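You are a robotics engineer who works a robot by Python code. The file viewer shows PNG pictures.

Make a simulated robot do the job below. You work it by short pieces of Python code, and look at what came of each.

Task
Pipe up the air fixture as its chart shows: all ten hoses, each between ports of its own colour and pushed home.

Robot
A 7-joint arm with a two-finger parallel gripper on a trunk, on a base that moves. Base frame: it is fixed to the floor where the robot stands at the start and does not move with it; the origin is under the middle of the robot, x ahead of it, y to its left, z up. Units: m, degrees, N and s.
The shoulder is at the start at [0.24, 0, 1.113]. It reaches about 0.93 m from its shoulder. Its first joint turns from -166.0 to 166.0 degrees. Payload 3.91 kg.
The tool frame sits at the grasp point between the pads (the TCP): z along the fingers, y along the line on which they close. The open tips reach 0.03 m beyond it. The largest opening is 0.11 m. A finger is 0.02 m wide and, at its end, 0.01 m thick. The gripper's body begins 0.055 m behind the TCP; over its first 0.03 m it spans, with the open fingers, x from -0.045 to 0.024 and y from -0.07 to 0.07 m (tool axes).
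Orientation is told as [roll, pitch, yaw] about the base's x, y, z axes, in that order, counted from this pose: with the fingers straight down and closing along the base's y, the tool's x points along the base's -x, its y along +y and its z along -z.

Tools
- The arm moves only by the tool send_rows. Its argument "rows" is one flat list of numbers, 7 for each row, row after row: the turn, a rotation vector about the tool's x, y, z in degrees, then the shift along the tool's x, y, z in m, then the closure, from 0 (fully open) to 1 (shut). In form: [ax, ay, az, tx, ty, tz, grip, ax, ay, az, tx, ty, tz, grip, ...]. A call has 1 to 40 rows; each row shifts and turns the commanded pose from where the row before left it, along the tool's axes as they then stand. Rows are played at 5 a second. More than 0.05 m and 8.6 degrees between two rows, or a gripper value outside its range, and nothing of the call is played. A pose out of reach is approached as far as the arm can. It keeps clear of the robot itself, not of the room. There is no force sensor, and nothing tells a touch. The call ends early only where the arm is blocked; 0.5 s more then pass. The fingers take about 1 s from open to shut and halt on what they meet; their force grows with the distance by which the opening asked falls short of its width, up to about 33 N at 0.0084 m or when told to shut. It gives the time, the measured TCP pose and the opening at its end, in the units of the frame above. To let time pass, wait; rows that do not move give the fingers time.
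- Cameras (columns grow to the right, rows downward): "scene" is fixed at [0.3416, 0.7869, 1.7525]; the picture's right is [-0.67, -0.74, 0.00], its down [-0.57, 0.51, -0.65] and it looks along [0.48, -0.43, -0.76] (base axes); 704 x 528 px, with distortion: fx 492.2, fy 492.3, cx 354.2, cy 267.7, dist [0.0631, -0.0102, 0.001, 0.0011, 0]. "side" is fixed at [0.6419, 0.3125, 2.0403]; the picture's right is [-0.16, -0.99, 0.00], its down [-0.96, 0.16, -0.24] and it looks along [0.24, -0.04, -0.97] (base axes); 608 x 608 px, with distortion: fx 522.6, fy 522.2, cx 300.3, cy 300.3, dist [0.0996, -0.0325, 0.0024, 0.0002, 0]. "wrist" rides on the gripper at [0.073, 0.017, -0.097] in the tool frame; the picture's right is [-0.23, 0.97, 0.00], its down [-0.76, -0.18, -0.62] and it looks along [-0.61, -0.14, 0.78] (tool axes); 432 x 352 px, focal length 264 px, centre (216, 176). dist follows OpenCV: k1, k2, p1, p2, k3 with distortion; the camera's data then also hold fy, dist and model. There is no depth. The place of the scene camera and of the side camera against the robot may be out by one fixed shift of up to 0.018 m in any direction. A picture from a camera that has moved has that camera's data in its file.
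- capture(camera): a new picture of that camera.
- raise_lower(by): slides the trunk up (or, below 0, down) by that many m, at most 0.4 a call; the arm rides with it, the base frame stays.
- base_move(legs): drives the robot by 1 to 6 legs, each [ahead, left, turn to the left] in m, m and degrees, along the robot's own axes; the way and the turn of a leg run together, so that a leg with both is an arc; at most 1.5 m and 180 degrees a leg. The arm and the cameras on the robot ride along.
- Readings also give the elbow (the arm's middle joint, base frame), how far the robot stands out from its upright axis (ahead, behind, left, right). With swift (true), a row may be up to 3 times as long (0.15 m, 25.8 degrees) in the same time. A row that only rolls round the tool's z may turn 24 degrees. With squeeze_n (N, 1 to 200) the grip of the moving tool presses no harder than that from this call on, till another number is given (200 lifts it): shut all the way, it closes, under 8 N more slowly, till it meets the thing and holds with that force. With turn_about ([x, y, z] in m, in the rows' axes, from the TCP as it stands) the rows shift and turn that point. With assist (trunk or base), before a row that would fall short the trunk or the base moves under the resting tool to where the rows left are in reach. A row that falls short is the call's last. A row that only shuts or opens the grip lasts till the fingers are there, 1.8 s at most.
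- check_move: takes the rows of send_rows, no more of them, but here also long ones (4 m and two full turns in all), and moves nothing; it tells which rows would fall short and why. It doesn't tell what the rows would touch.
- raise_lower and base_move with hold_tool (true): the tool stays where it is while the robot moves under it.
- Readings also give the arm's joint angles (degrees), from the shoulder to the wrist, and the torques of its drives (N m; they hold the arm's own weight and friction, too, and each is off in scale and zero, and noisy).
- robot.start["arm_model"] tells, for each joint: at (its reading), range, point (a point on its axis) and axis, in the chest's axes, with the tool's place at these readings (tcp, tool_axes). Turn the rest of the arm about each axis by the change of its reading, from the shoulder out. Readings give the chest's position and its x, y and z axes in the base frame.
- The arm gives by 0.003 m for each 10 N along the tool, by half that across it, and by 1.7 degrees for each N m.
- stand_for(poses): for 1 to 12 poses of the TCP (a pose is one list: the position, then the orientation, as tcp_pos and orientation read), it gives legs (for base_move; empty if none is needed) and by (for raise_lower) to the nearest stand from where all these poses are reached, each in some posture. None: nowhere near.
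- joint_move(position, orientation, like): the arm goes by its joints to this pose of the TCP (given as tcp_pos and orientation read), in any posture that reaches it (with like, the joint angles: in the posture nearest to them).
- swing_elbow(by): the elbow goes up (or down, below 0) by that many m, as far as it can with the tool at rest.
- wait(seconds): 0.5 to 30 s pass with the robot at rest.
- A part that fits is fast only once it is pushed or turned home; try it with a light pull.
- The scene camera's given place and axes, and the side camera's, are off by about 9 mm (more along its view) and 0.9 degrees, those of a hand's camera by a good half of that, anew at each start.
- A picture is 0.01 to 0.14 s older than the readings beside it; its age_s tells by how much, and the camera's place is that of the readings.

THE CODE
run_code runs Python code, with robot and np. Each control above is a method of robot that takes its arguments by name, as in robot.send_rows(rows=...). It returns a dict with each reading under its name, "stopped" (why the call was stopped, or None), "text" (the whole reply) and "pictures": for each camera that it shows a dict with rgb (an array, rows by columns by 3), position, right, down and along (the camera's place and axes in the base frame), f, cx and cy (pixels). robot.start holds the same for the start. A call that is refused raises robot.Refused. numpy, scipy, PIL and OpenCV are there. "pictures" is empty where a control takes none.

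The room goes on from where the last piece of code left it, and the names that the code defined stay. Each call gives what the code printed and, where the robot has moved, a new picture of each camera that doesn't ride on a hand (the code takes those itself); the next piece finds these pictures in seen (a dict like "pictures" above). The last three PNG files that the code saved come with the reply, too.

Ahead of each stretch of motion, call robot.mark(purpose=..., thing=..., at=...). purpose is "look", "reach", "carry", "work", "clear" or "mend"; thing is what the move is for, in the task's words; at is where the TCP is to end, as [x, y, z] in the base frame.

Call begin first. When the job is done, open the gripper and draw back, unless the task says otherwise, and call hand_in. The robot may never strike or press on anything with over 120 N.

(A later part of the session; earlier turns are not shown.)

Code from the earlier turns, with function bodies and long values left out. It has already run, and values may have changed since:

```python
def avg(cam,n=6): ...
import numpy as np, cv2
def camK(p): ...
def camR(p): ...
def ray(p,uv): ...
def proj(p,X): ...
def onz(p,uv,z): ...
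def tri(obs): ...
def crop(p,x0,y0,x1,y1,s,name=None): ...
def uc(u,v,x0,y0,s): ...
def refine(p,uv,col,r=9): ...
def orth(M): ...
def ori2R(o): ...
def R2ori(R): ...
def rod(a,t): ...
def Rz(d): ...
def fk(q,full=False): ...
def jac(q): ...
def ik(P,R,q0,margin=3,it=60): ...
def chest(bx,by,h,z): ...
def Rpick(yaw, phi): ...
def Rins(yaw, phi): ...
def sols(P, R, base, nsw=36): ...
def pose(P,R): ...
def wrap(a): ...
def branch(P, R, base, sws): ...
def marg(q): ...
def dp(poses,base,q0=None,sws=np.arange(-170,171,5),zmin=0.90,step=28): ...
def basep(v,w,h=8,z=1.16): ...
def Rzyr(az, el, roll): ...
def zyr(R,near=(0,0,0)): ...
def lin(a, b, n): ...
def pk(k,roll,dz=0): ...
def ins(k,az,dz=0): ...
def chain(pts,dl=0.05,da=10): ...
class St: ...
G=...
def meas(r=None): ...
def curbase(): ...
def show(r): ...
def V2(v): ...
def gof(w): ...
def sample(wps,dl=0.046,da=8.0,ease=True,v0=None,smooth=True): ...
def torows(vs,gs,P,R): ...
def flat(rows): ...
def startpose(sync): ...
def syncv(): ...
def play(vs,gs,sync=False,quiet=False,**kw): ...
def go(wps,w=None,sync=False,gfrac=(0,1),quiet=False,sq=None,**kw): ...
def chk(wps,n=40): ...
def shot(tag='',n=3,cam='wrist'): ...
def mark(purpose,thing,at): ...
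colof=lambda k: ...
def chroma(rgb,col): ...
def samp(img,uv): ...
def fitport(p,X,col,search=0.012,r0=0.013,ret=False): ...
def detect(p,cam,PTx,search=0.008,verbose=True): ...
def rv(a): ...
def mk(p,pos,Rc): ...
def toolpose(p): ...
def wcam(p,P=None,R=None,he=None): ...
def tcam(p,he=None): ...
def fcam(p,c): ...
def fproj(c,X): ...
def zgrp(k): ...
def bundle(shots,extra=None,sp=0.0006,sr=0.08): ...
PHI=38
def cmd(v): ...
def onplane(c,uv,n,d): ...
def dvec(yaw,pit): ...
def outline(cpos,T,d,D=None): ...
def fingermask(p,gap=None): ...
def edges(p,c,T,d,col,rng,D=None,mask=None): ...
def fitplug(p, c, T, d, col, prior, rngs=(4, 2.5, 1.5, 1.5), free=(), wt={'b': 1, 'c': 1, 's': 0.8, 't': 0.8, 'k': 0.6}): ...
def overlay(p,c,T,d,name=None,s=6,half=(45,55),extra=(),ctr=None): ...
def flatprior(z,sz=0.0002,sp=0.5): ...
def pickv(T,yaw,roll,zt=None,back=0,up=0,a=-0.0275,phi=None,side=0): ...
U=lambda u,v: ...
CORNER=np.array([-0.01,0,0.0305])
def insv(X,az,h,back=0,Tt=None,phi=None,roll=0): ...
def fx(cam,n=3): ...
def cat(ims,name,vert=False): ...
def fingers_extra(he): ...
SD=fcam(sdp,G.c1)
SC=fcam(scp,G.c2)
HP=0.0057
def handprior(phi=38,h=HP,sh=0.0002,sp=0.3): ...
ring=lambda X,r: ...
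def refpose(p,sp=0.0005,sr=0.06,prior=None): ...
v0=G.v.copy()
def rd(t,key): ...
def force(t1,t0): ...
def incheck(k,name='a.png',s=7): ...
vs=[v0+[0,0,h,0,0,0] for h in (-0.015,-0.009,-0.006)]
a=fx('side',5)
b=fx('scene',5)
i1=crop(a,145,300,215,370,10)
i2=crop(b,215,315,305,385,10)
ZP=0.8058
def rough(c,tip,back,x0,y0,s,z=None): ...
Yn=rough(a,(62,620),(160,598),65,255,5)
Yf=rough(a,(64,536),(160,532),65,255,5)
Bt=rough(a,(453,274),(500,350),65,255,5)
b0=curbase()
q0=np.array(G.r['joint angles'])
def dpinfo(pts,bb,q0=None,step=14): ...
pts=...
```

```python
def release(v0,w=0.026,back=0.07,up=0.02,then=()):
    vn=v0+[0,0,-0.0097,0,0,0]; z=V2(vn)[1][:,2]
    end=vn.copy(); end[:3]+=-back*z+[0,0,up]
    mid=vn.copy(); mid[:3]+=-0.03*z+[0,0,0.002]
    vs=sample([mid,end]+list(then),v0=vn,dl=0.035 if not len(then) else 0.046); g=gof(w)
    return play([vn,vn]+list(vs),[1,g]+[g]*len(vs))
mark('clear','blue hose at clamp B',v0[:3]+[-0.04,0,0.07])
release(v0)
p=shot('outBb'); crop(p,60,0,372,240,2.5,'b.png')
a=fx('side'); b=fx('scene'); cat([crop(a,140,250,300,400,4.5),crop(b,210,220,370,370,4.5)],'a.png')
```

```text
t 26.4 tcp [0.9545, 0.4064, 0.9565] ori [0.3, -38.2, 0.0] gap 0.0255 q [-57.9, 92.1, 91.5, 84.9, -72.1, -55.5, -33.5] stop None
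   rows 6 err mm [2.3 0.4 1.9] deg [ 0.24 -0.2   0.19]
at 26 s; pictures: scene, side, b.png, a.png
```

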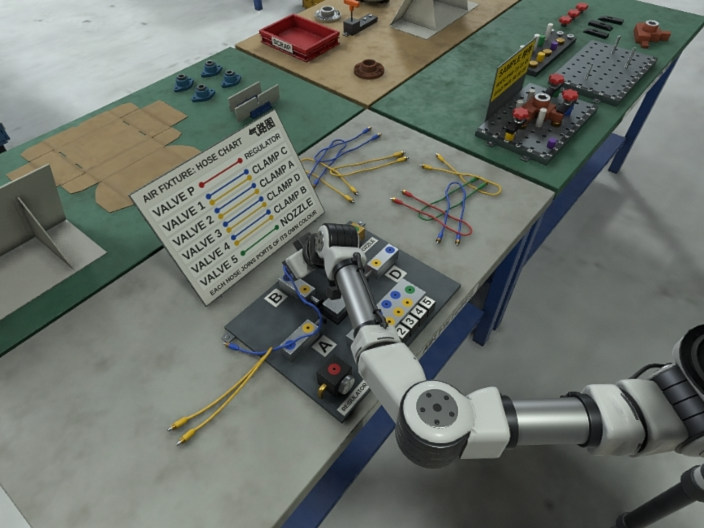

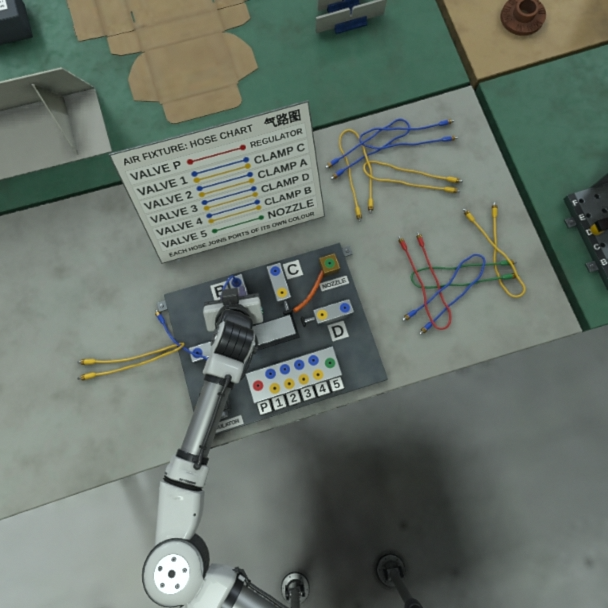

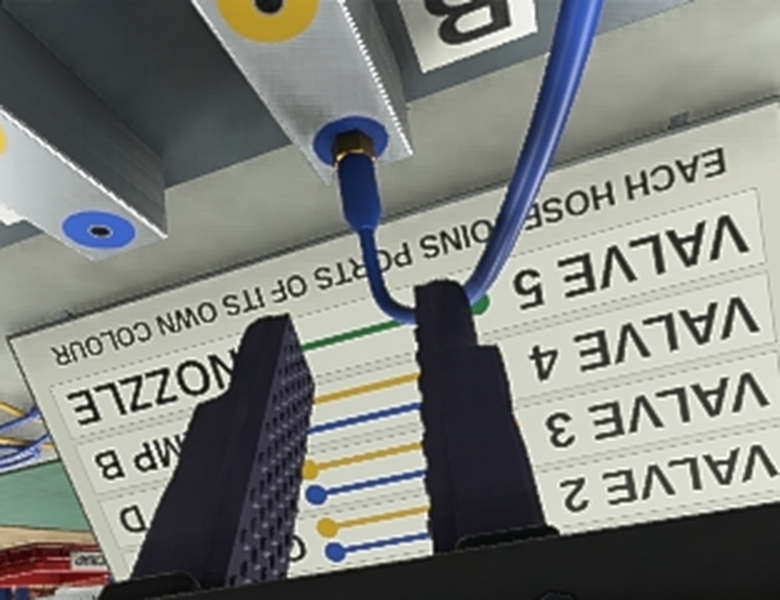

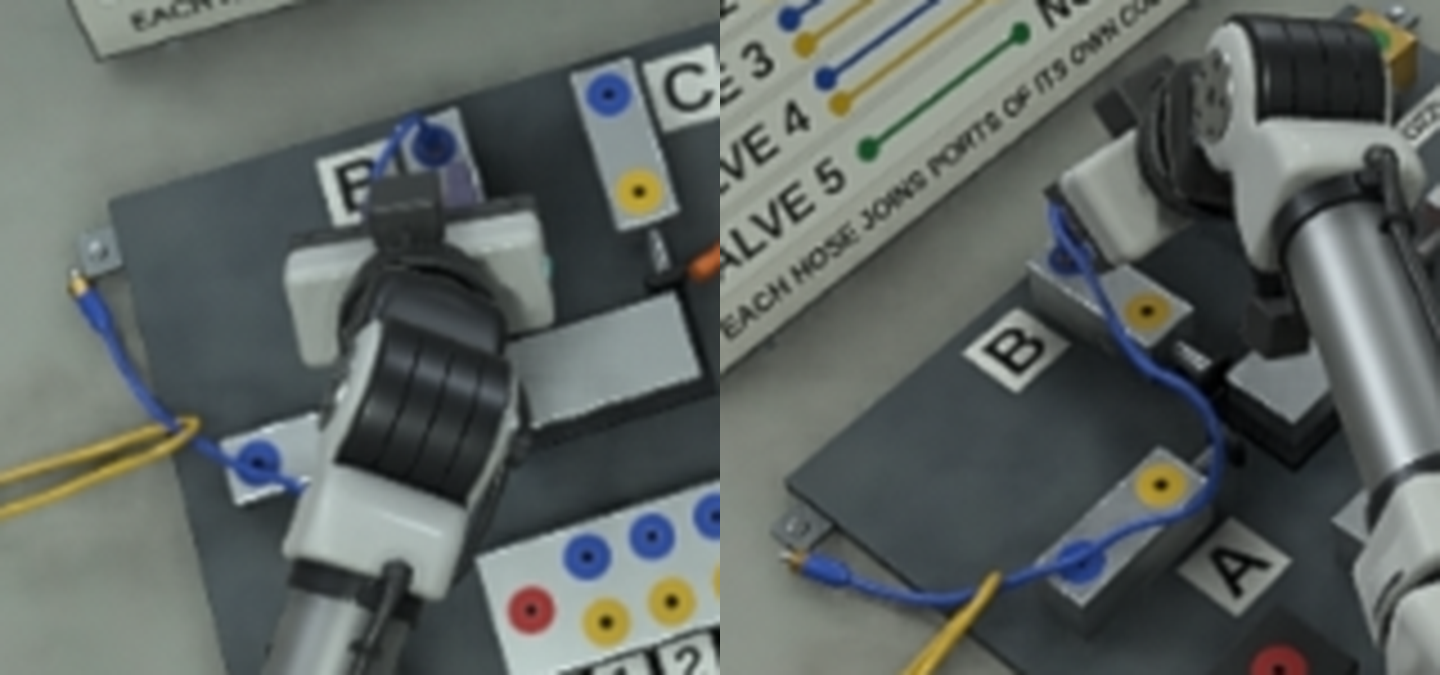

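```python
G.off=np.array([0.002,0.0,0.0018])
def prepick(T,yaw,roll,col,via=(),phi=None,w=0.028,z=None,name='a.png',thing=None,back=0.028,up=0.024):
    phi=phi or PHI; z=ZP if z is None else z
    v=cmd(pickv(T,yaw,roll,zt=z-HP,back=back,up=up,phi=phi)); d=Rz(yaw)@np.array([1,0,0.])
    v1=v.copy(); v1[:3]+=-0.02*d+[0,0,0.045]
    if thing: mark('reach',thing,pickv(T,yaw,roll,zt=z-HP,phi=phi))
    if not go(list(via)+[v1,v],w=w): return None
    return lookplug(T,yaw,col,z,name)
def lookplug(T,yaw,col,z=None,name='a.png',prior=None):
    z=ZP if z is None else z
    p=shot('pre'); c=wcam(p); best=None
    for dy in (0,-0.002,0.002):
      for da in (0,0.002,-0.002):
        t0=np.r_[T[:2],z]+Rz(yaw)@np.array([da,dy,0])
        t,d,_,info=fitplug(p,c,t0,dvec(np.radians(yaw),0),col,prior or flatprior(z),rngs=(5,3,1.5,1.5)); n=sum(v[0] for v in info.values())
        if best is None or n>best[0]: best=(n,t,d,info)
        if n>=48: break
      if best[0]>=48: break
    n,t,d,info=best; y=float(np.degrees(np.arctan2(d[1],d[0]))); y=yaw+wrap(y-yaw)
    t2,d2,_,info2=fitplug(p,c,t,d,col,lambda tt,dd:np.array([(tt[2]-z)/0.01,dd[2]/0.1]),rngs=(1.5,1.5))
    P,R=toolpose(p); print('plug',t,'yaw %.1f'%y,info,'| free fit z %.4f pitch %.1f'%(t2[2]-0.02*d2[2],np.degrees(d2[2])),'| pose-cmd',((P-G.v[:3])*1000).round(1))
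    overlay(p,c,t,d,name,s=4,half=(90,80)); G.pre=p; G.preoff=P-G.v[:3]
    return t,y
via=[[0.90,0.47,1.00,15,50,35],[0.86,0.62,0.98,60,43,125]]
print(chk(via+[pickv(*Yn,180,back=0.03,up=0.03),pickv(*Yn,180)])[0])
T,yaw=prepick(*Yn,180,'y',via,thing='yellow hose')
```

```text
every row is in reach
t 30.9 tcp [0.8651, 0.7246, 0.8503] ori [0.3, 52.1, -87.0] gap 0.0278 q [-45.3, 91.4, 125.6, 44.0, -62.6, -72.5, 74.2] stop None
   rows 20 err mm [-0.2 -1.1  1.3] deg [ 0.11 -0.18 -0.12]
plug [0.8629 0.8003 0.8058] yaw 93.8 {'b': (21, -0.08), 'c': (7, 0.03), 's': (8, 0.06), 't': (9, 0.04), 'k': (4, 0.08)} | free fit z 0.8064 pitch -0.7 | pose-cmd [ 1.2 -1.6  1.8]
at 31 s; pictures: scene, side, a.png
```

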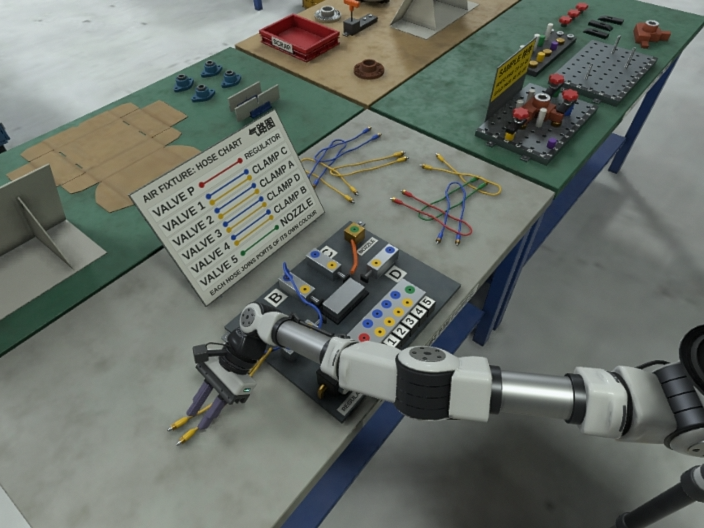

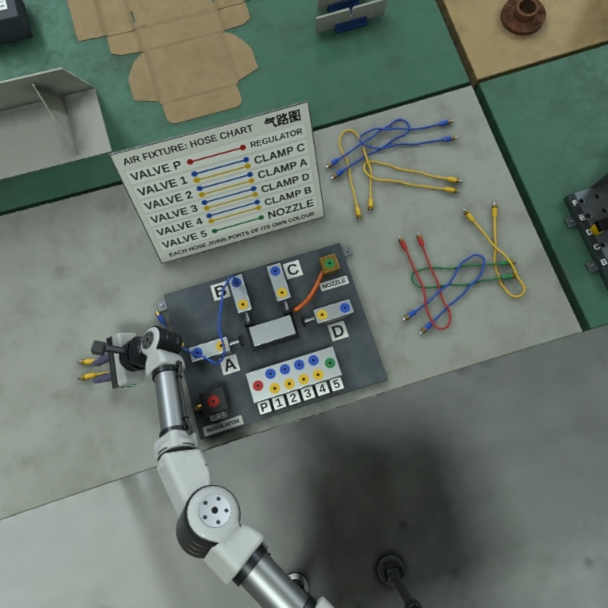

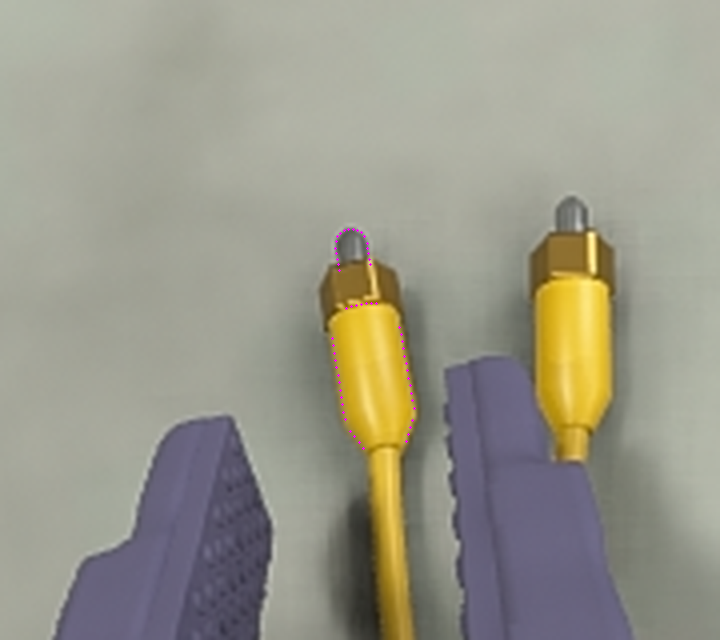

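```python
def grab(T,yaw,roll,col,phi=None,w=0.022,side=0,pen=0.0012,z=None,h=None,name='b.png'):
    phi=phi or PHI; z=ZP if z is None else z; zt=z-HP
    off=np.r_[G.preoff[:2],0.5*(G.preoff[2]+G.off[2])]
    def c_(v): v=v.copy(); v[:3]-=off; return v
    vs=sample([c_(pickv(T,yaw,roll,zt=zt,back=0.008,up=0.007,side=side,phi=phi)),c_(pickv(T,yaw,roll,zt=zt,up=-pen,side=side,phi=phi))],dl=0.013)
    vf=c_(pickv(T,yaw,roll,zt=zt,up=-pen,phi=phi)); g=gof(w)
    play(list(vs)+[vf,vf],[g]*len(vs)+[g,1.0])
    return inhand(col,phi,h,name)
def inhand(col,phi,h=None,name='b.png'):
    p=shot('grip'); G.grip=p; G.phi=phi; G.col=col; s,c=np.sin(np.radians(phi)),np.cos(np.radians(phi)); d0=np.array([s,0,c]); up=np.array([c,0,-s]); h=HP if h is None else h
    best=None
    for da in (0,0.002,-0.002):
        t,d,_,info=fitplug(p,tcam(p),CORNER+up*h+d0*(0.0275+da),d0,col,handprior(phi,h)); n=sum(v[0] for v in info.values())
        if best is None or n>best[0]: best=(n,t,d,info)
    n,t,d,info=best; G.Tt=t; G.dt=d0
    P,R=toolpose(p); print('in hand',t*1000,'a %.1f'%((t-CORNER)@d0*1000),'dy %.3f'%d[1],info,'gap',p['gap'],'pose-cmd',((P-G.v[:3])*1000).round(1),'corner z %.4f'%(P+R@CORNER)[2])
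    G.gim=overlay(p,tcam(p),t,d,name,s=5,half=(45,50))
    return 0.0112<p['gap']<0.0138 and n>=18
def hover(k,az,via,h=0.007,thing=None,name='a.png',roll=0):
    X=G.X[k]
    if thing: mark('carry',thing,insv(X,az,-0.01))
    if not go(list(via)+[cmd(insv(X,az,0.03,roll=roll)),cmd(insv(X,az,h,roll=roll))]): return
    return aim(k,name)
def aim(k,name='a.png'):
    p=shot('hov'+k); X=G.X[k]; detect(p,wcam(p),G.X,0.005,verbose=False); P,R=refpose(p)
    t,d,_,info=fitplug(p,tcam(p),G.Tt,G.dt,G.col,handprior(G.phi,(G.Tt-0.028*G.dt-CORNER)@np.array([G.dt[2],0,-G.dt[0]])),rngs=(2.5,1.5))
    e=P+R@G.Tt-X; G.e=e; G.free=G.log[-1]
    print('seen',{a:(b['n'],round(b['r']*1000,2)) for a,b in p['obs'].items()},'pose corr',((P-toolpose(p)[0])*1000).round(1),'pose-cmd',((P-G.v[:3])*1000).round(1))
    print('tip-port mm',(e*1000).round(2),'slip',((t-G.Tt)*1000).round(2),info)
    im=overlay(p,wcam(p),P+R@G.Tt,R@G.dt,None,s=5,half=(60,50),extra=[(ring(X,0.0121),(0,255,0))],ctr=fproj(wcam(p),X+[0,0,0.01])[0])
    cat([G.gim,im,crop(p,0,0,432,260,1.92)],name); return p
ok=grab(T,yaw,180,'y',name=None)
if ok:
    via=[G.v+[0,-0.005,0.05,0,0,0],[0.90,0.62,0.97,80,44,115],[0.94,0.46,0.985,58,50,30],cmd(insv(G.X['By'],50,0.07))]
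    hover('By',50,via,thing='yellow hose to clamp B')
```

```text
t 32.7 tcp [0.868, 0.7535, 0.826] ori [0.2, 52.2, -86.2] gap 0.0126 q [-41.2, 85.0, 124.5, 28.2, -62.8, -67.7, 81.2] stop None
   rows 7 err mm [ 3.2 -3.1  2.3] deg [ 0.21 -0.11 -0.17]
in hand [12.5881  0.3179 50.0593] a 29.3 dy -0.002 {'b': (1, -0.17), 'c': (4, 0.07), 's': (6, 0.19), 't': (9, -0.03), 'k': (4, 0.22)} gap 0.0126 pose-cmd [ 2.9 -3.2  3.2] corner z 0.8004
t 37.8 tcp [0.9488, 0.3807, 0.9034] ori [0.0, -38.2, 49.7] gap 0.0126 q [-42.7, 88.9, 94.9, 79.3, -51.3, -83.7, -90.2] stop None
   rows 23 err mm [ 0.2 -0.1  2.6] deg [ 0.15 -0.13 -0.3 ]
seen {'Ay': (34, np.float64(12.06)), 'Bb': (34, np.float64(12.03)), 'By': (61, np.float64(11.9)), 'Cb': (37, np.float64(12.11))} pose corr [ 1.  -0.4 -0.4] pose-cmd [ 1.5 -0.5  2.2]
tip-port mm [-0.3  -0.45  7.52] slip [-0.23  0.   -0.47] {'b': (0, None), 'c': (4, 0.01), 's': (9, 0.33), 't': (7, -0.08), 'k': (7, 0.21)}
at 38 s; pictures: scene, side, a.png
```

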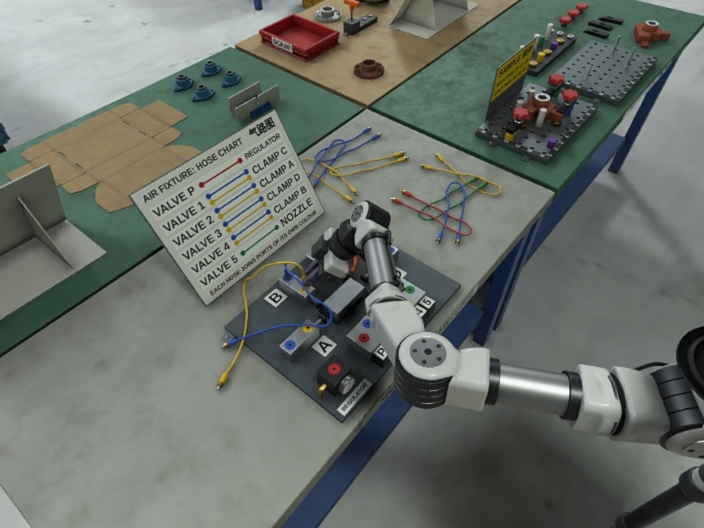

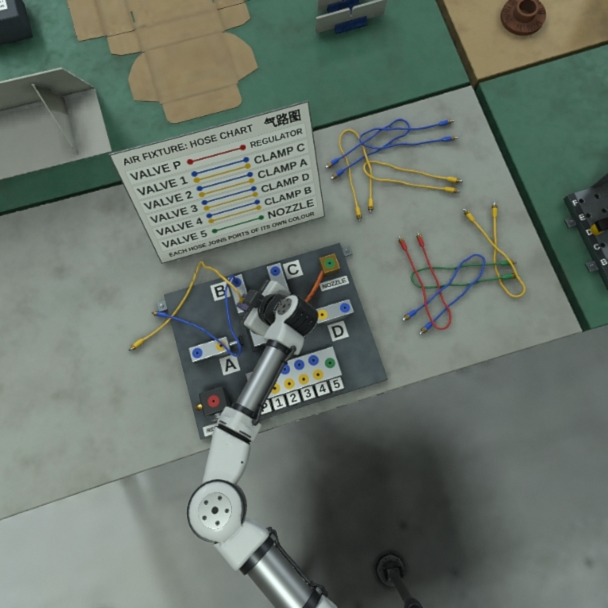

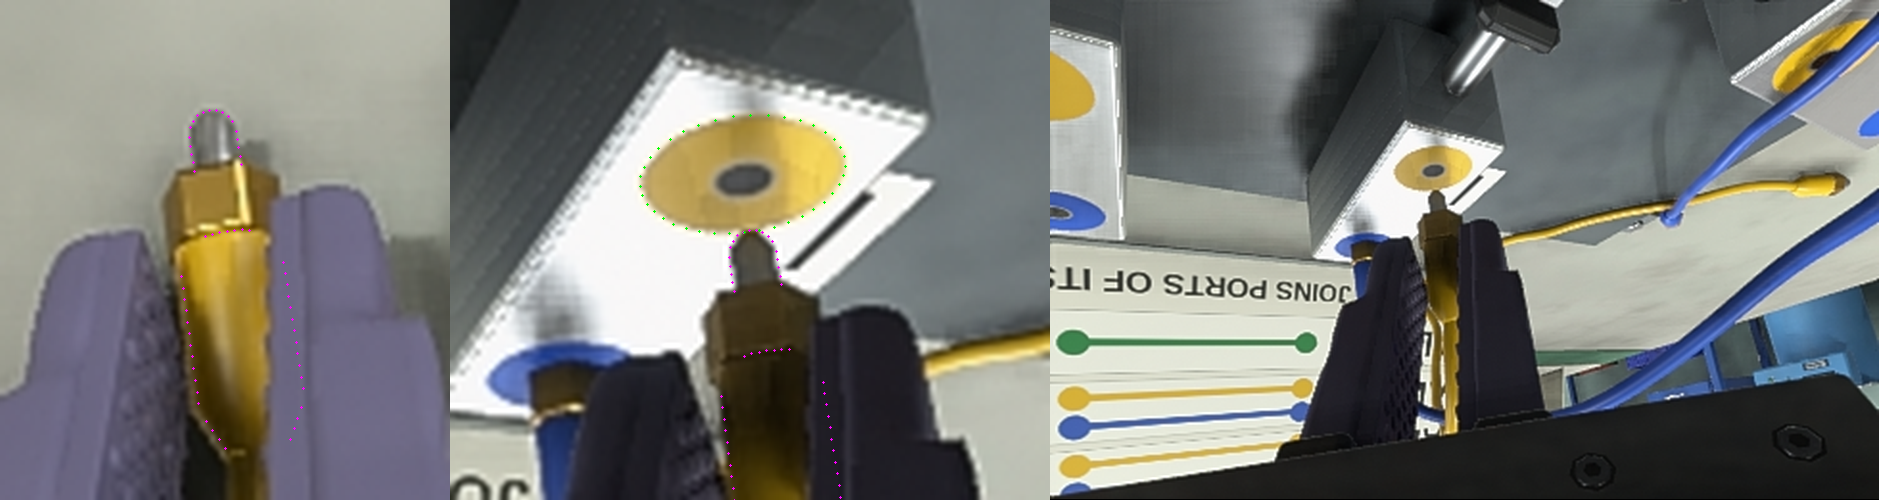

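```python
def incheck(k,s=5):
    p=shot('in'+k,n=2); X=G.X[k]; detect(p,wcam(p),G.X,0.003,verbose=False)
    P,R=refpose(p); e=P+R@G.Tt-X
    # the collar's rear edge tells any slip in the fingers
    E,nn,W,K=edges(p,tcam(p),G.Tt,G.dt,G.col,3.0); m=(K=='k')&(W>0)
    sl=np.median(((E-fproj(tcam(p),outline(tcam(p)['position'],G.Tt,G.dt)[0]))*nn).sum(1)[m])*0.53 if m.any() else np.nan
    print('  seen',list(p['obs']),'tip-port mm',(e*1000).round(2),'slip mm %.1f'%sl,'F',force(G.log[-1],G.free).round(1),'gap',G.r['finger_gap'])
    im=overlay(p,wcam(p),P+R@G.Tt,R@G.dt,None,s=s,half=(50,45),extra=[(ring(X,0.0121),(0,255,0))],ctr=fproj(wcam(p),X+[0,0,0.008])[0])
    return p,e,im
def push(k,thing,depth=0.022,name='a.png'):
    v0=G.v.copy(); v0[:3]-=G.e; G.v0=v0
    mark('work',thing,v0[:3]+G.off-[0,0,0.010])
    hs=[0.002,-0.002,-0.006,-0.010,-0.014,-0.018,-0.0205,-depth]
    if not play([v0+[0,0,h,0,0,0] for h in hs],[1]*len(hs),quiet=True): return False
    p,e,i1=incheck(k)
    if e[2]>-0.0085: i1.save(name); print('NOT HOME'); return False
    hs=[-0.015,-0.009,-0.006]
    play([v0+[0,0,h,0,0,0] for h in hs],[1]*len(hs),quiet=True)
    p,e2,i2=incheck(k); cat([i1,i2],name); show(G.r)
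    return e2[2]<-0.0085
print(push('By','yellow hose into clamp B'))
a=fx('side',4); b=fx('scene',4)
i1=crop(a,120,250,260,370,6); i2=crop(b,205,250,345,400,4.8); cat([i1,i2],'b.png')
```

```text
seen ['By'] tip-port mm [  0.63   1.17 -10.31] slip mm -0.7 F [-7.5  0.6 22. ] gap 0.0126
  seen ['By'] tip-port mm [  0.09   0.74 -10.05] slip mm 0.3 F [ 0.6  3.7 -9.4] gap 0.0126
t 40.7 tcp [0.9504, 0.3823, 0.8842] ori [0.4, -37.9, 49.7] gap 0.0126 q [-42.2, 87.7, 96.3, 77.9, -50.9, -82.5, -90.7] stop None
True
at 41 s; pictures: scene, side, a.png, b.png
```

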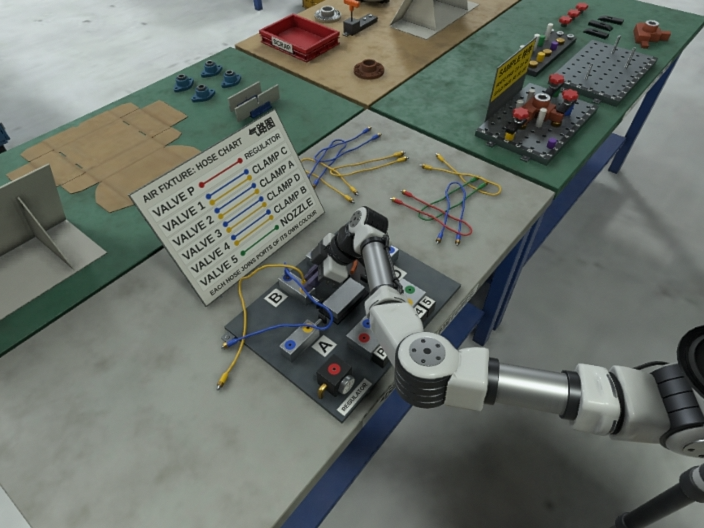

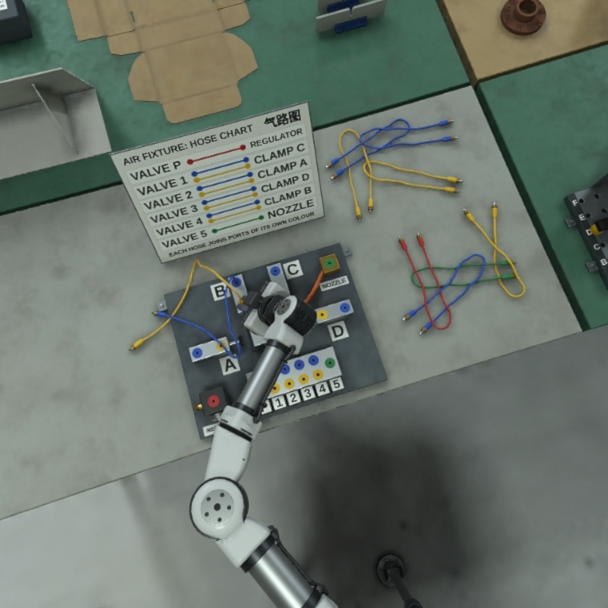

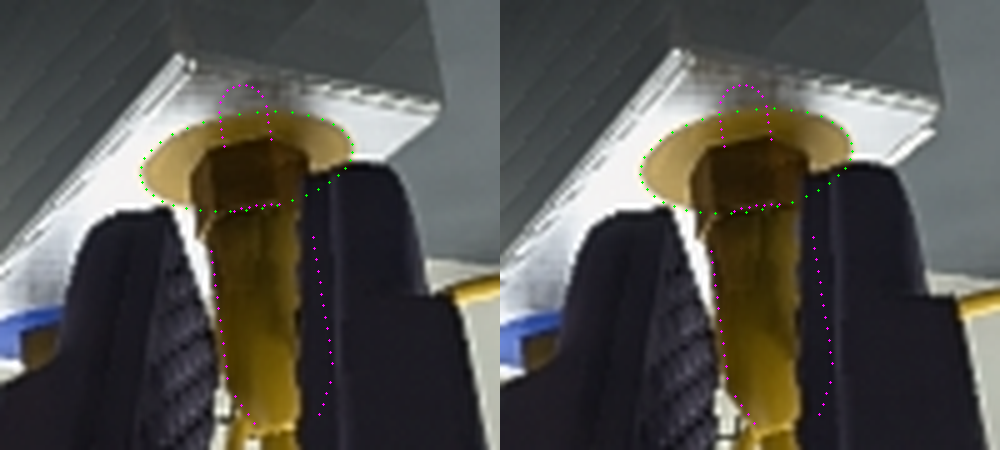

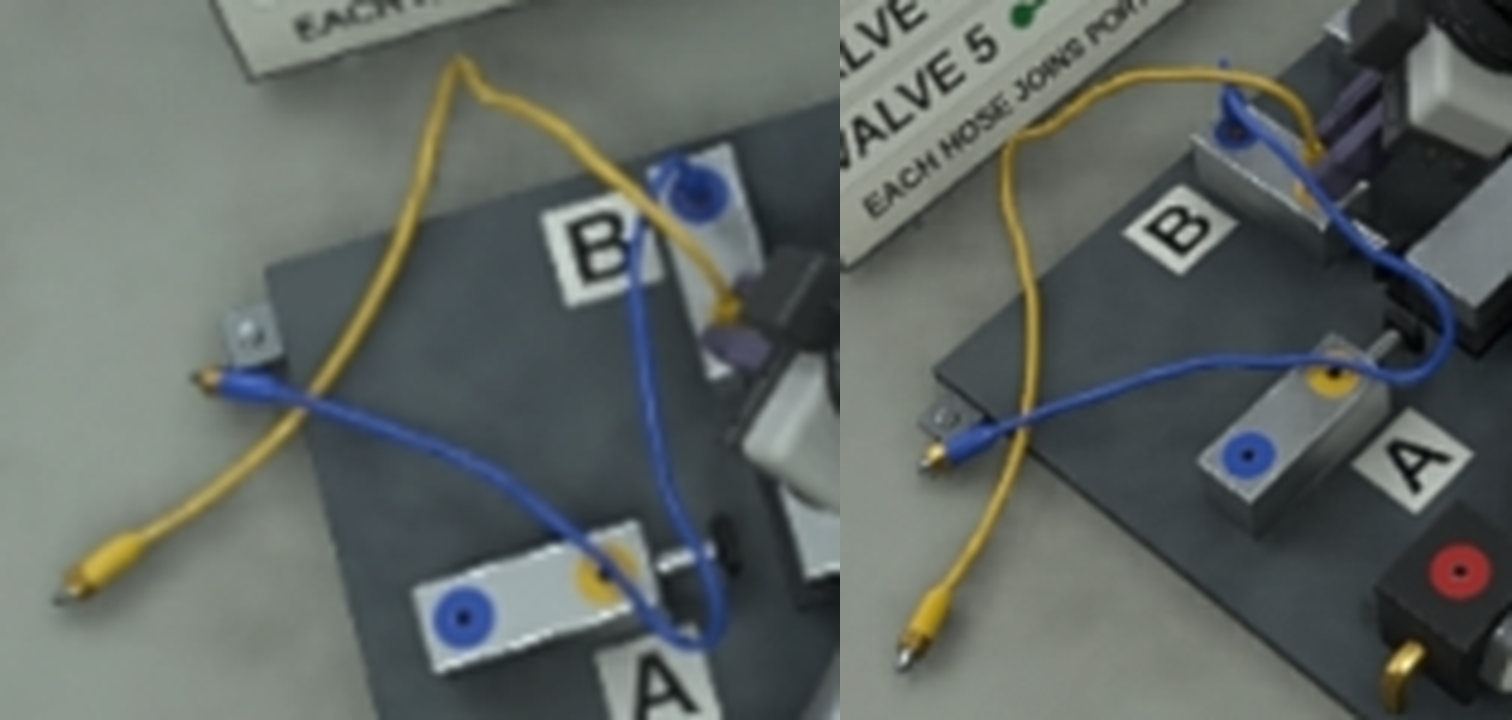

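```python
def tri2(a,b,sa,sb,ca,cb):
    o=[tri([(a,uc(*x,*ca)),(b,uc(*y,*cb))]) for x,y in zip(sa,sb)]
    t,k=o[0][0],o[1][0]; d=t-k
    print('tip',t,'back',k,'len %.1f yaw %.1f pitch %.1f'%(np.linalg.norm(d)*1000,np.degrees(np.arctan2(d[1],d[0])),np.degrees(np.arcsin(d[2]/np.linalg.norm(d)))),np.round([x[1] for x in o],1).ravel())
    return t,k
i1=crop(a,145,295,185,330,20); i2=crop(b,213,325,253,360,20); cat([i1,i2],'a.png')
tri2(a,b,[(190,376),(280,390)],[(80,470),(160,430)],(120,250,6),(205,250,4.8))
tri2(a,b,[(55,603),(148,535)],[(61,669),(108,585)],(120,250,6),(205,250,4.8))
print('plate corner',tri([(a,uc(266,268,120,250,6)),(b,uc(96,370,205,250,4.8))]),'tab',tri([(a,uc(250,335,120,250,6)),(b,uc(107,417,205,250,4.8))]))
W=wcam(G.shots[2]); print('plate corner',tri([(SD,uc(266,268,120,250,6)),(SC,uc(96,370,205,250,4.8)),(W,np.array([318,183])/2.5-.5)]),'screw',tri([(SD,uc(250,335,120,250,6)),(SC,uc(107,417,205,250,4.8)),(W,np.array([349,224])/2.5-.5)]))
```

```text
tip [0.9915 0.6182 0.8039] back [0.9769 0.5814 0.815 ] len 41.1 yaw 68.4 pitch -15.7 [ 0.3  0.2 -0.3 -0.1  0.2  0.2 -0.2 -0.1]
tip [0.9094 0.6785 0.8062] back [0.9305 0.6411 0.805 ] len 43.0 yaw 119.4 pitch 1.6 [-0.1 -0.1  0.1  0.  -0.1 -0.1  0.2  0. ]
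plate corner (array([1.0301, 0.5832, 0.8083]), [array([0.1483, 0.1206]), array([-0.1959, -0.0509])]) tab (array([1.0044, 0.5932, 0.8069]), [array([-0.108 , -0.0875]), array([0.1442, 0.0365])])
plate corner (array([1.0293, 0.5833, 0.8107]), [array([-0.209 ,  0.2852]), array([-0.3035, -0.318 ]), array([ 0.5661, -0.4143])]) screw (array([1.0042, 0.5932, 0.8079]), [array([-0.2922,  0.0116]), array([ 0.0804, -0.0684]), array([ 0.2442, -0.2846])])
at 41 s; pictures: a.png
```

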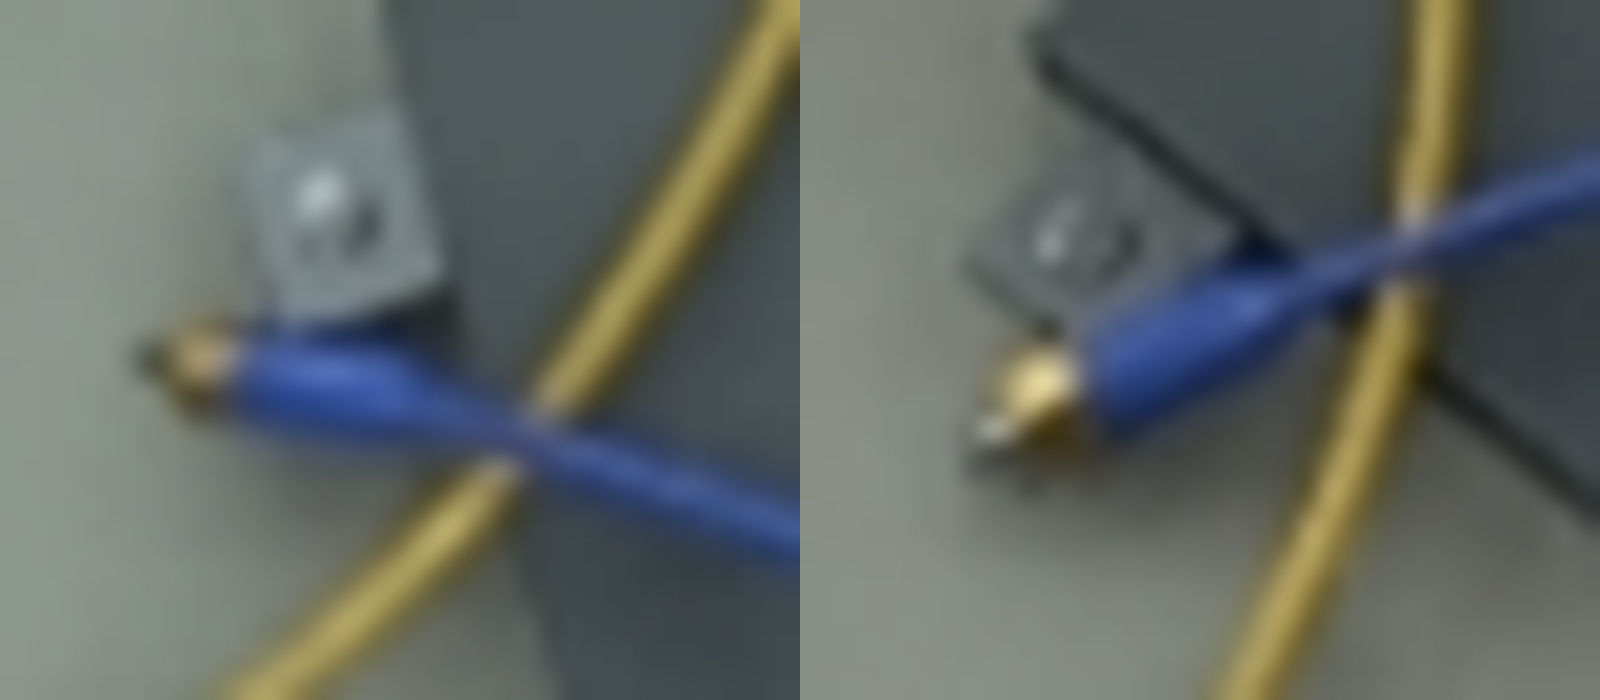

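```python
def pick3(T,d,roll,phi=None,back=0,up=0,a=-0.0275,h=None,near=None):
    phi=phi or PHI; h=HP if h is None else h
    yaw=np.degrees(np.arctan2(d[1],d[0])); pit=np.degrees(np.arcsin(d[2]))
    if near is not None: yaw=near+wrap(yaw-near)
    R=Rpick(yaw,phi-pit); u=Rz(yaw)@np.array([-np.sin(np.radians(pit)),0,np.cos(np.radians(pit))])
    return np.r_[T+d*(a-back)+u*(up-h)-R@CORNER,yaw,phi-pit,roll]
Tb=np.array([0.9915,0.6182,0.8039]); db_=dvec(np.radians(69),np.radians(-15.7))
b0=curbase(); q0=np.array(G.r['joint angles'])
Yt=(np.array([0.9094,0.6785,0.8058]),119.4)
for az in (-20,0,20,40):
    pts=[G.v,G.v+[-0.03,-0.04,0.09,0,0,0],pick3(Tb,db_,180,back=0.05,up=0.08),pick3(Tb,db_,180),pick3(Tb,db_,180,up=0.1),insv(G.X['4b'],az,0.06),insv(G.X['4b'],az,-0.02)]
    print(az,dpinfo(pts,b0,q0),chk(pts[1:])[0])
```

```text
-20 m 23 at 45/48 [-70, 91, 88, 124, -68, -60, -40] every row is in reach
0 m 23 at 45/48 [-64, 91, 88, 126, -57, -74, -67] every row is in reach
20 m 23 at 45/48 [-55, 91, 88, 124, -54, -90, -88] every row is in reach
40 m 23 at 3/48 [-43, 99, 95, 88, -62, -89, -96] every row is in reach
at 41 s; pictures: scene, side
```

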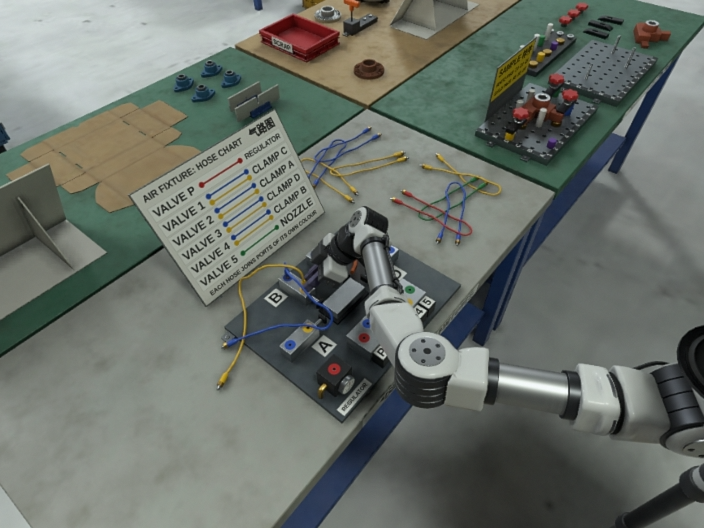

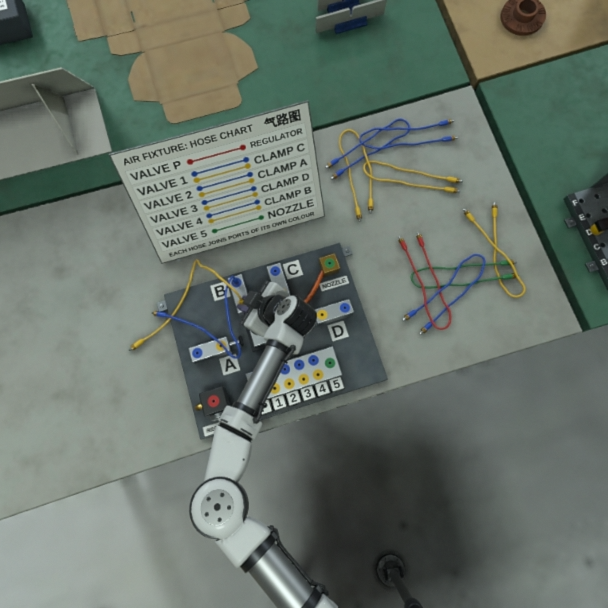

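```python
mark('clear','yellow hose at clamp B',G.v0[:3]+[-0.03,-0.03,0.07])
release(G.v0,w=0.026,back=0.06,up=0.03)
mark('reach','blue hose, free end',pick3(Tb,db_,180))
go([[0.92,0.42,1.01,58,53,70],[0.945,0.52,0.985,67,54,160],cmd(pick3(Tb,db_,180,back=0.05,up=0.05))])
p1=shot('preBt1'); a=fx('side',4); b=fx('scene',4)
t,d,_,info=fitplug(p1,wcam(p1),Tb,db_,'b',lambda tt,dd:np.array([(tt[2]-0.804)/0.002,(dd[2]-db_[2])/0.08]),rngs=(5,3,1.5,1.5)); print(t,d,info)
cat([overlay(p1,wcam(p1),t,d,None,s=4,half=(90,80)),crop(b,205,250,345,400,4.2)],'a.png')
```

```text
t 42.7 tcp [0.9273, 0.3515, 0.9614] ori [-0.2, -38.2, 50.3] gap 0.0264 q [-43.2, 94.3, 91.7, 85.6, -56.1, -90.2, -92.8] stop None
   rows 6 err mm [ 2.2 -1.4  0.6] deg [ 0.05 -0.25  0.18]
t 47.6 tcp [0.9663, 0.5481, 0.8977] ori [0.0, 36.2, -111.0] gap 0.0264 q [-39.2, 95.9, 112.4, 50.8, -71.8, -71.8, 92.4] stop None
   rows 22 err mm [ 2.8 -2.3  1.5] deg [-0.09  0.04 -0.  ]
[0.9907 0.6193 0.8044] [ 0.3596  0.8788 -0.3137] {'b': (16, -0.09), 'c': (8, 0.06), 's': (7, 0.21), 't': (9, 0.01), 'k': (7, -0.0)}
at 48 s; pictures: scene, side, a.png
```

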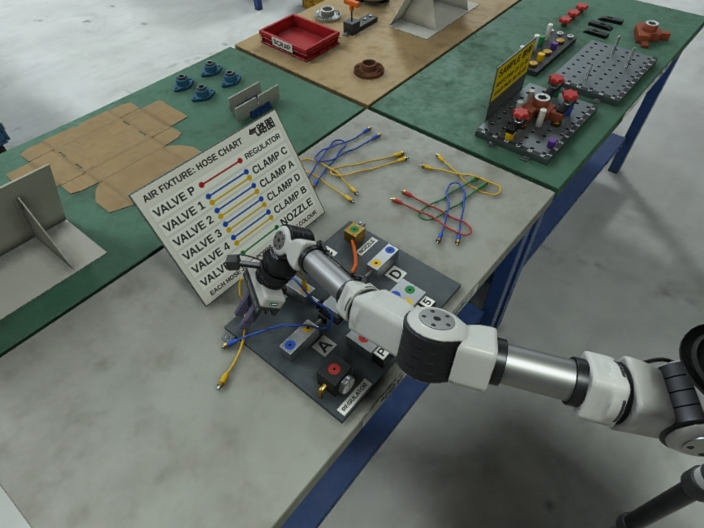

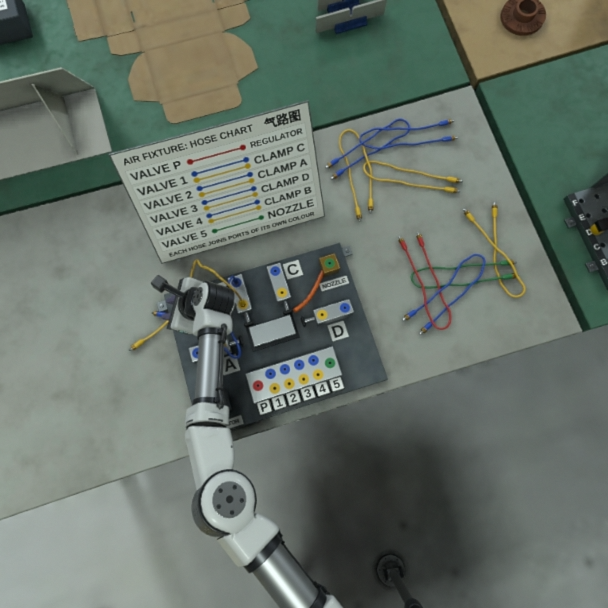

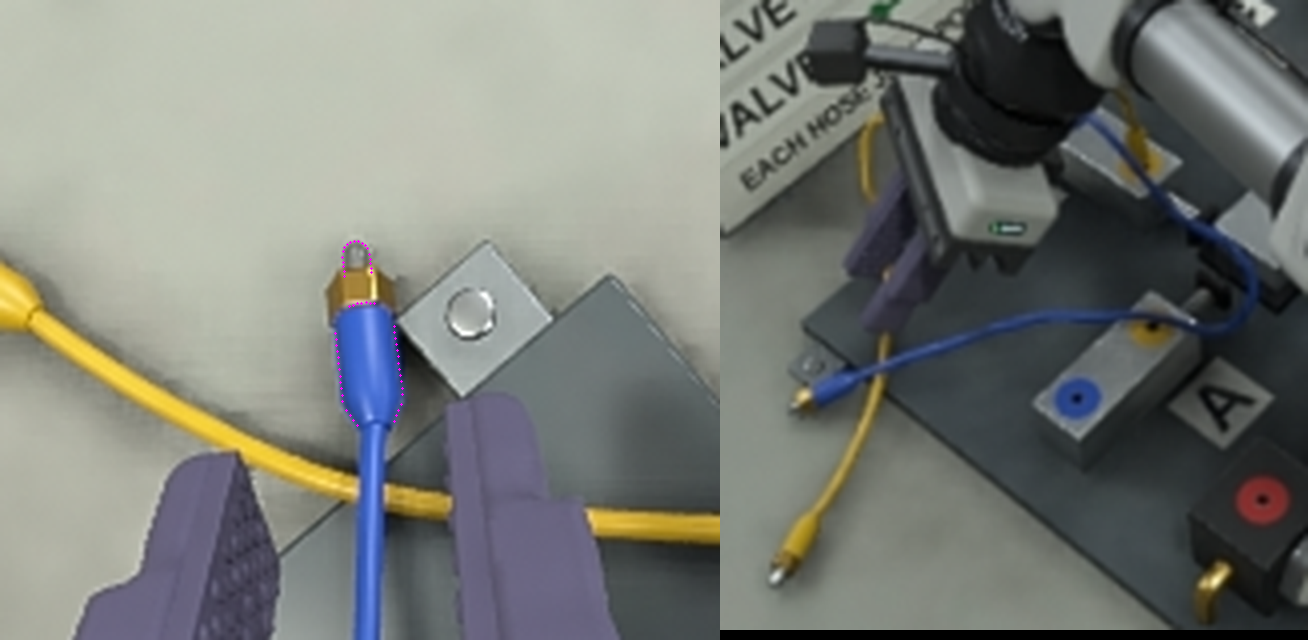

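```python
G.off=0.5*(G.off+toolpose(p1)[0]-G.v[:3])
go([cmd(pick3(t,d,180,back=0.022,up=0.02))],dl=0.02,w=0.023)
p2=shot('preBt2')
def restprior(zt=0.8001,sp=0.06,p0=-0.29): return lambda tt,dd:np.array([(tt[2]-0.010*dd[2]-(zt+0.006*np.hypot(dd[0],dd[1])))/0.0006,(dd[2]-p0)/sp])
for q in (p1,p2):
    for pr in (restprior(),lambda tt,dd:np.array([(tt[2]-0.804)/0.02,(dd[2]+0.29)/0.3])):
        t2,d2,_,info=fitplug(q,wcam(q),t,d,'b',pr); print(t2,np.degrees(np.arctan2(d2[1],d2[0])),np.degrees(np.arcsin(d2[2])),info)
t,d,_,info=fitplug(p2,wcam(p2),t,d,'b',restprior())
G.preoff=toolpose(p2)[0]-G.v[:3]; print(G.preoff)
overlay(p2,wcam(p2),t,d,'a.png',s=5,half=(70,70))
```

```text
t 49.0 tcp [0.9711, 0.5722, 0.866] ori [0.2, 33.7, -112.4] gap 0.0234 q [-38.2, 91.3, 111.0, 42.6, -72.6, -67.8, 99.7] stop None
   rows 4 err mm [ 2.  -0.9  3.6] deg [-0.08 -0.15 -0.26]
[0.9907 0.6198 0.8031] 67.64470101398251 -17.63978683049932 {'b': (16, -0.13), 'c': (8, -0.0), 's': (7, 0.19), 't': (9, 0.02), 'k': (7, -0.05)}
[0.9907 0.6192 0.8046] 67.76139377253543 -18.421214424284702 {'b': (16, -0.09), 'c': (8, 0.07), 's': (7, 0.21), 't': (9, -0.0), 'k': (7, 0.06)}
[0.9907 0.6202 0.803 ] 68.1093011120274 -17.588245502759793 {'b': (13, -0.13), 'c': (5, 0.09), 's': (8, 0.02), 't': (9, 0.03), 'k': (7, 0.05)}
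[0.9907 0.6189 0.8074] 68.86262713242019 -19.396398424205206 {'b': (16, -0.11), 'c': (4, 0.26), 's': (8, 0.12), 't': (9, 0.01), 'k': (7, 0.1)}
[ 0.0016 -0.0009  0.0039]
at 49 s; pictures: scene, side, a.png
```

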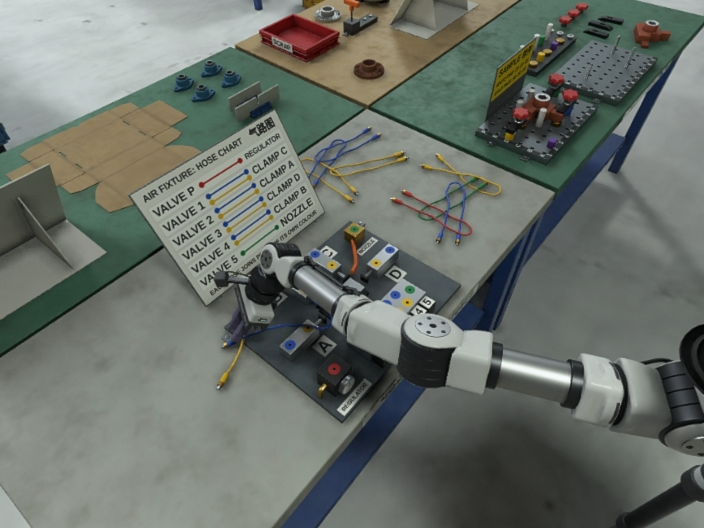

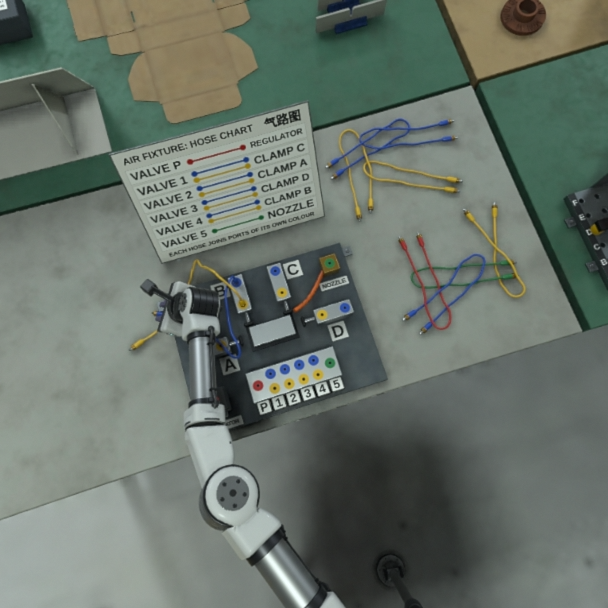

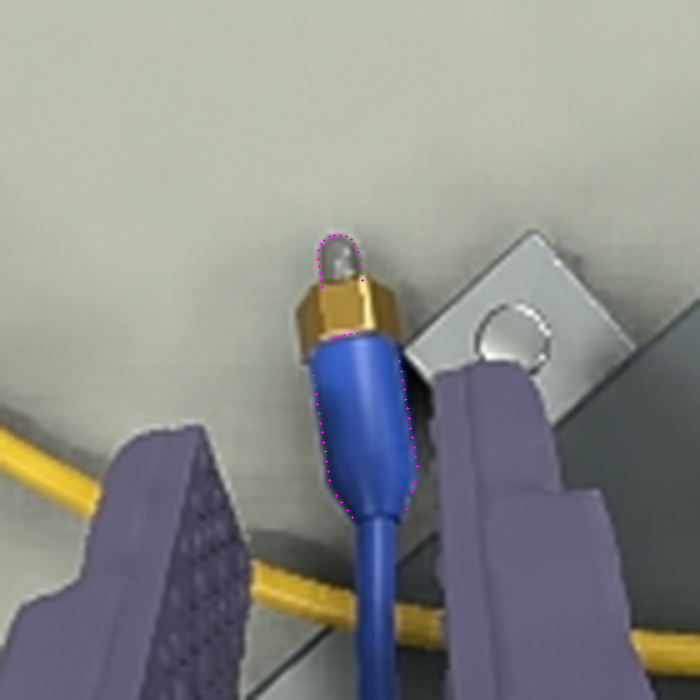

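```python
def grab3(T,d,roll,col,off,phi=None,w=0.021,h=None,name='b.png',near=None,side=0):
    phi=phi or PHI
    def c_(v): v=v.copy(); v[:3]-=off; return v
    l=np.cross([0,0,1.],d); l/=np.linalg.norm(l)
    vs=sample([c_(pick3(T+side*l,d,roll,phi,back=0.008,up=0.007,h=h,near=near)),c_(pick3(T+side*l,d,roll,phi,h=h,near=near))],dl=0.013); g=gof(w)
    vf=c_(pick3(T,d,roll,phi,h=h,near=near))
    play(list(vs)+[vf,vf],[g]*len(vs)+[g,1.0])
    p=shot('grip'); P,R=toolpose(p); P=0.6*P+0.4*(G.v[:3]+off); up=np.array([np.cos(np.radians(phi)),0,-np.sin(np.radians(phi))])
    hh=(R.T@(T-0.028*d-P)-CORNER)@up; print('h by pose %.2f'%(hh*1000))
    ok=inhand(col,phi,hh,name); p=G.grip
    t2,d2,_,info=fitplug(p,tcam(p),G.Tt,G.dt,col,handprior(phi,hh,0.004,4)); print('free h %.2f phi %.1f'%((t2-0.028*d2-CORNER)@up*1000,np.degrees(np.arctan2(d2[0],d2[2]))),info)
    return ok
t,d,_,info=fitplug(p2,wcam(p2),t,d,'b',lambda tt,dd:np.array([(tt[2]-0.8045)/0.0002,(dd[2]+0.305)/0.01]))
print(grab3(t,d,180,'b',np.array([0.0016,-0.0009,0.003]),name='a.png'))
```

```text
t 50.7 tcp [0.9784, 0.5865, 0.8369] ori [0.4, 34.0, -111.8] gap 0.0124 q [-34.4, 87.0, 110.4, 32.5, -72.0, -64.7, 103.6] stop None
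   rows 6 err mm [ 2.8 -0.1  1.4] deg [-0.12 -0.31 -0.39]
h by pose 5.86
in hand [11.6397 -0.6343 48.5587] a 27.6 dy -0.040 {'b': (0, None), 'c': (4, 0.13), 's': (8, 0.02), 't': (9, -0.08), 'k': (7, 0.3)} gap 0.0124 pose-cmd [ 2.4 -0.5  2.5] corner z 0.8071
free h -0.06 phi 41.6 {'b': (0, None), 'c': (4, 0.0), 's': (10, -0.05), 't': (9, 0.04), 'k': (6, 0.15)}
True
at 51 s; pictures: scene, side, a.png
```

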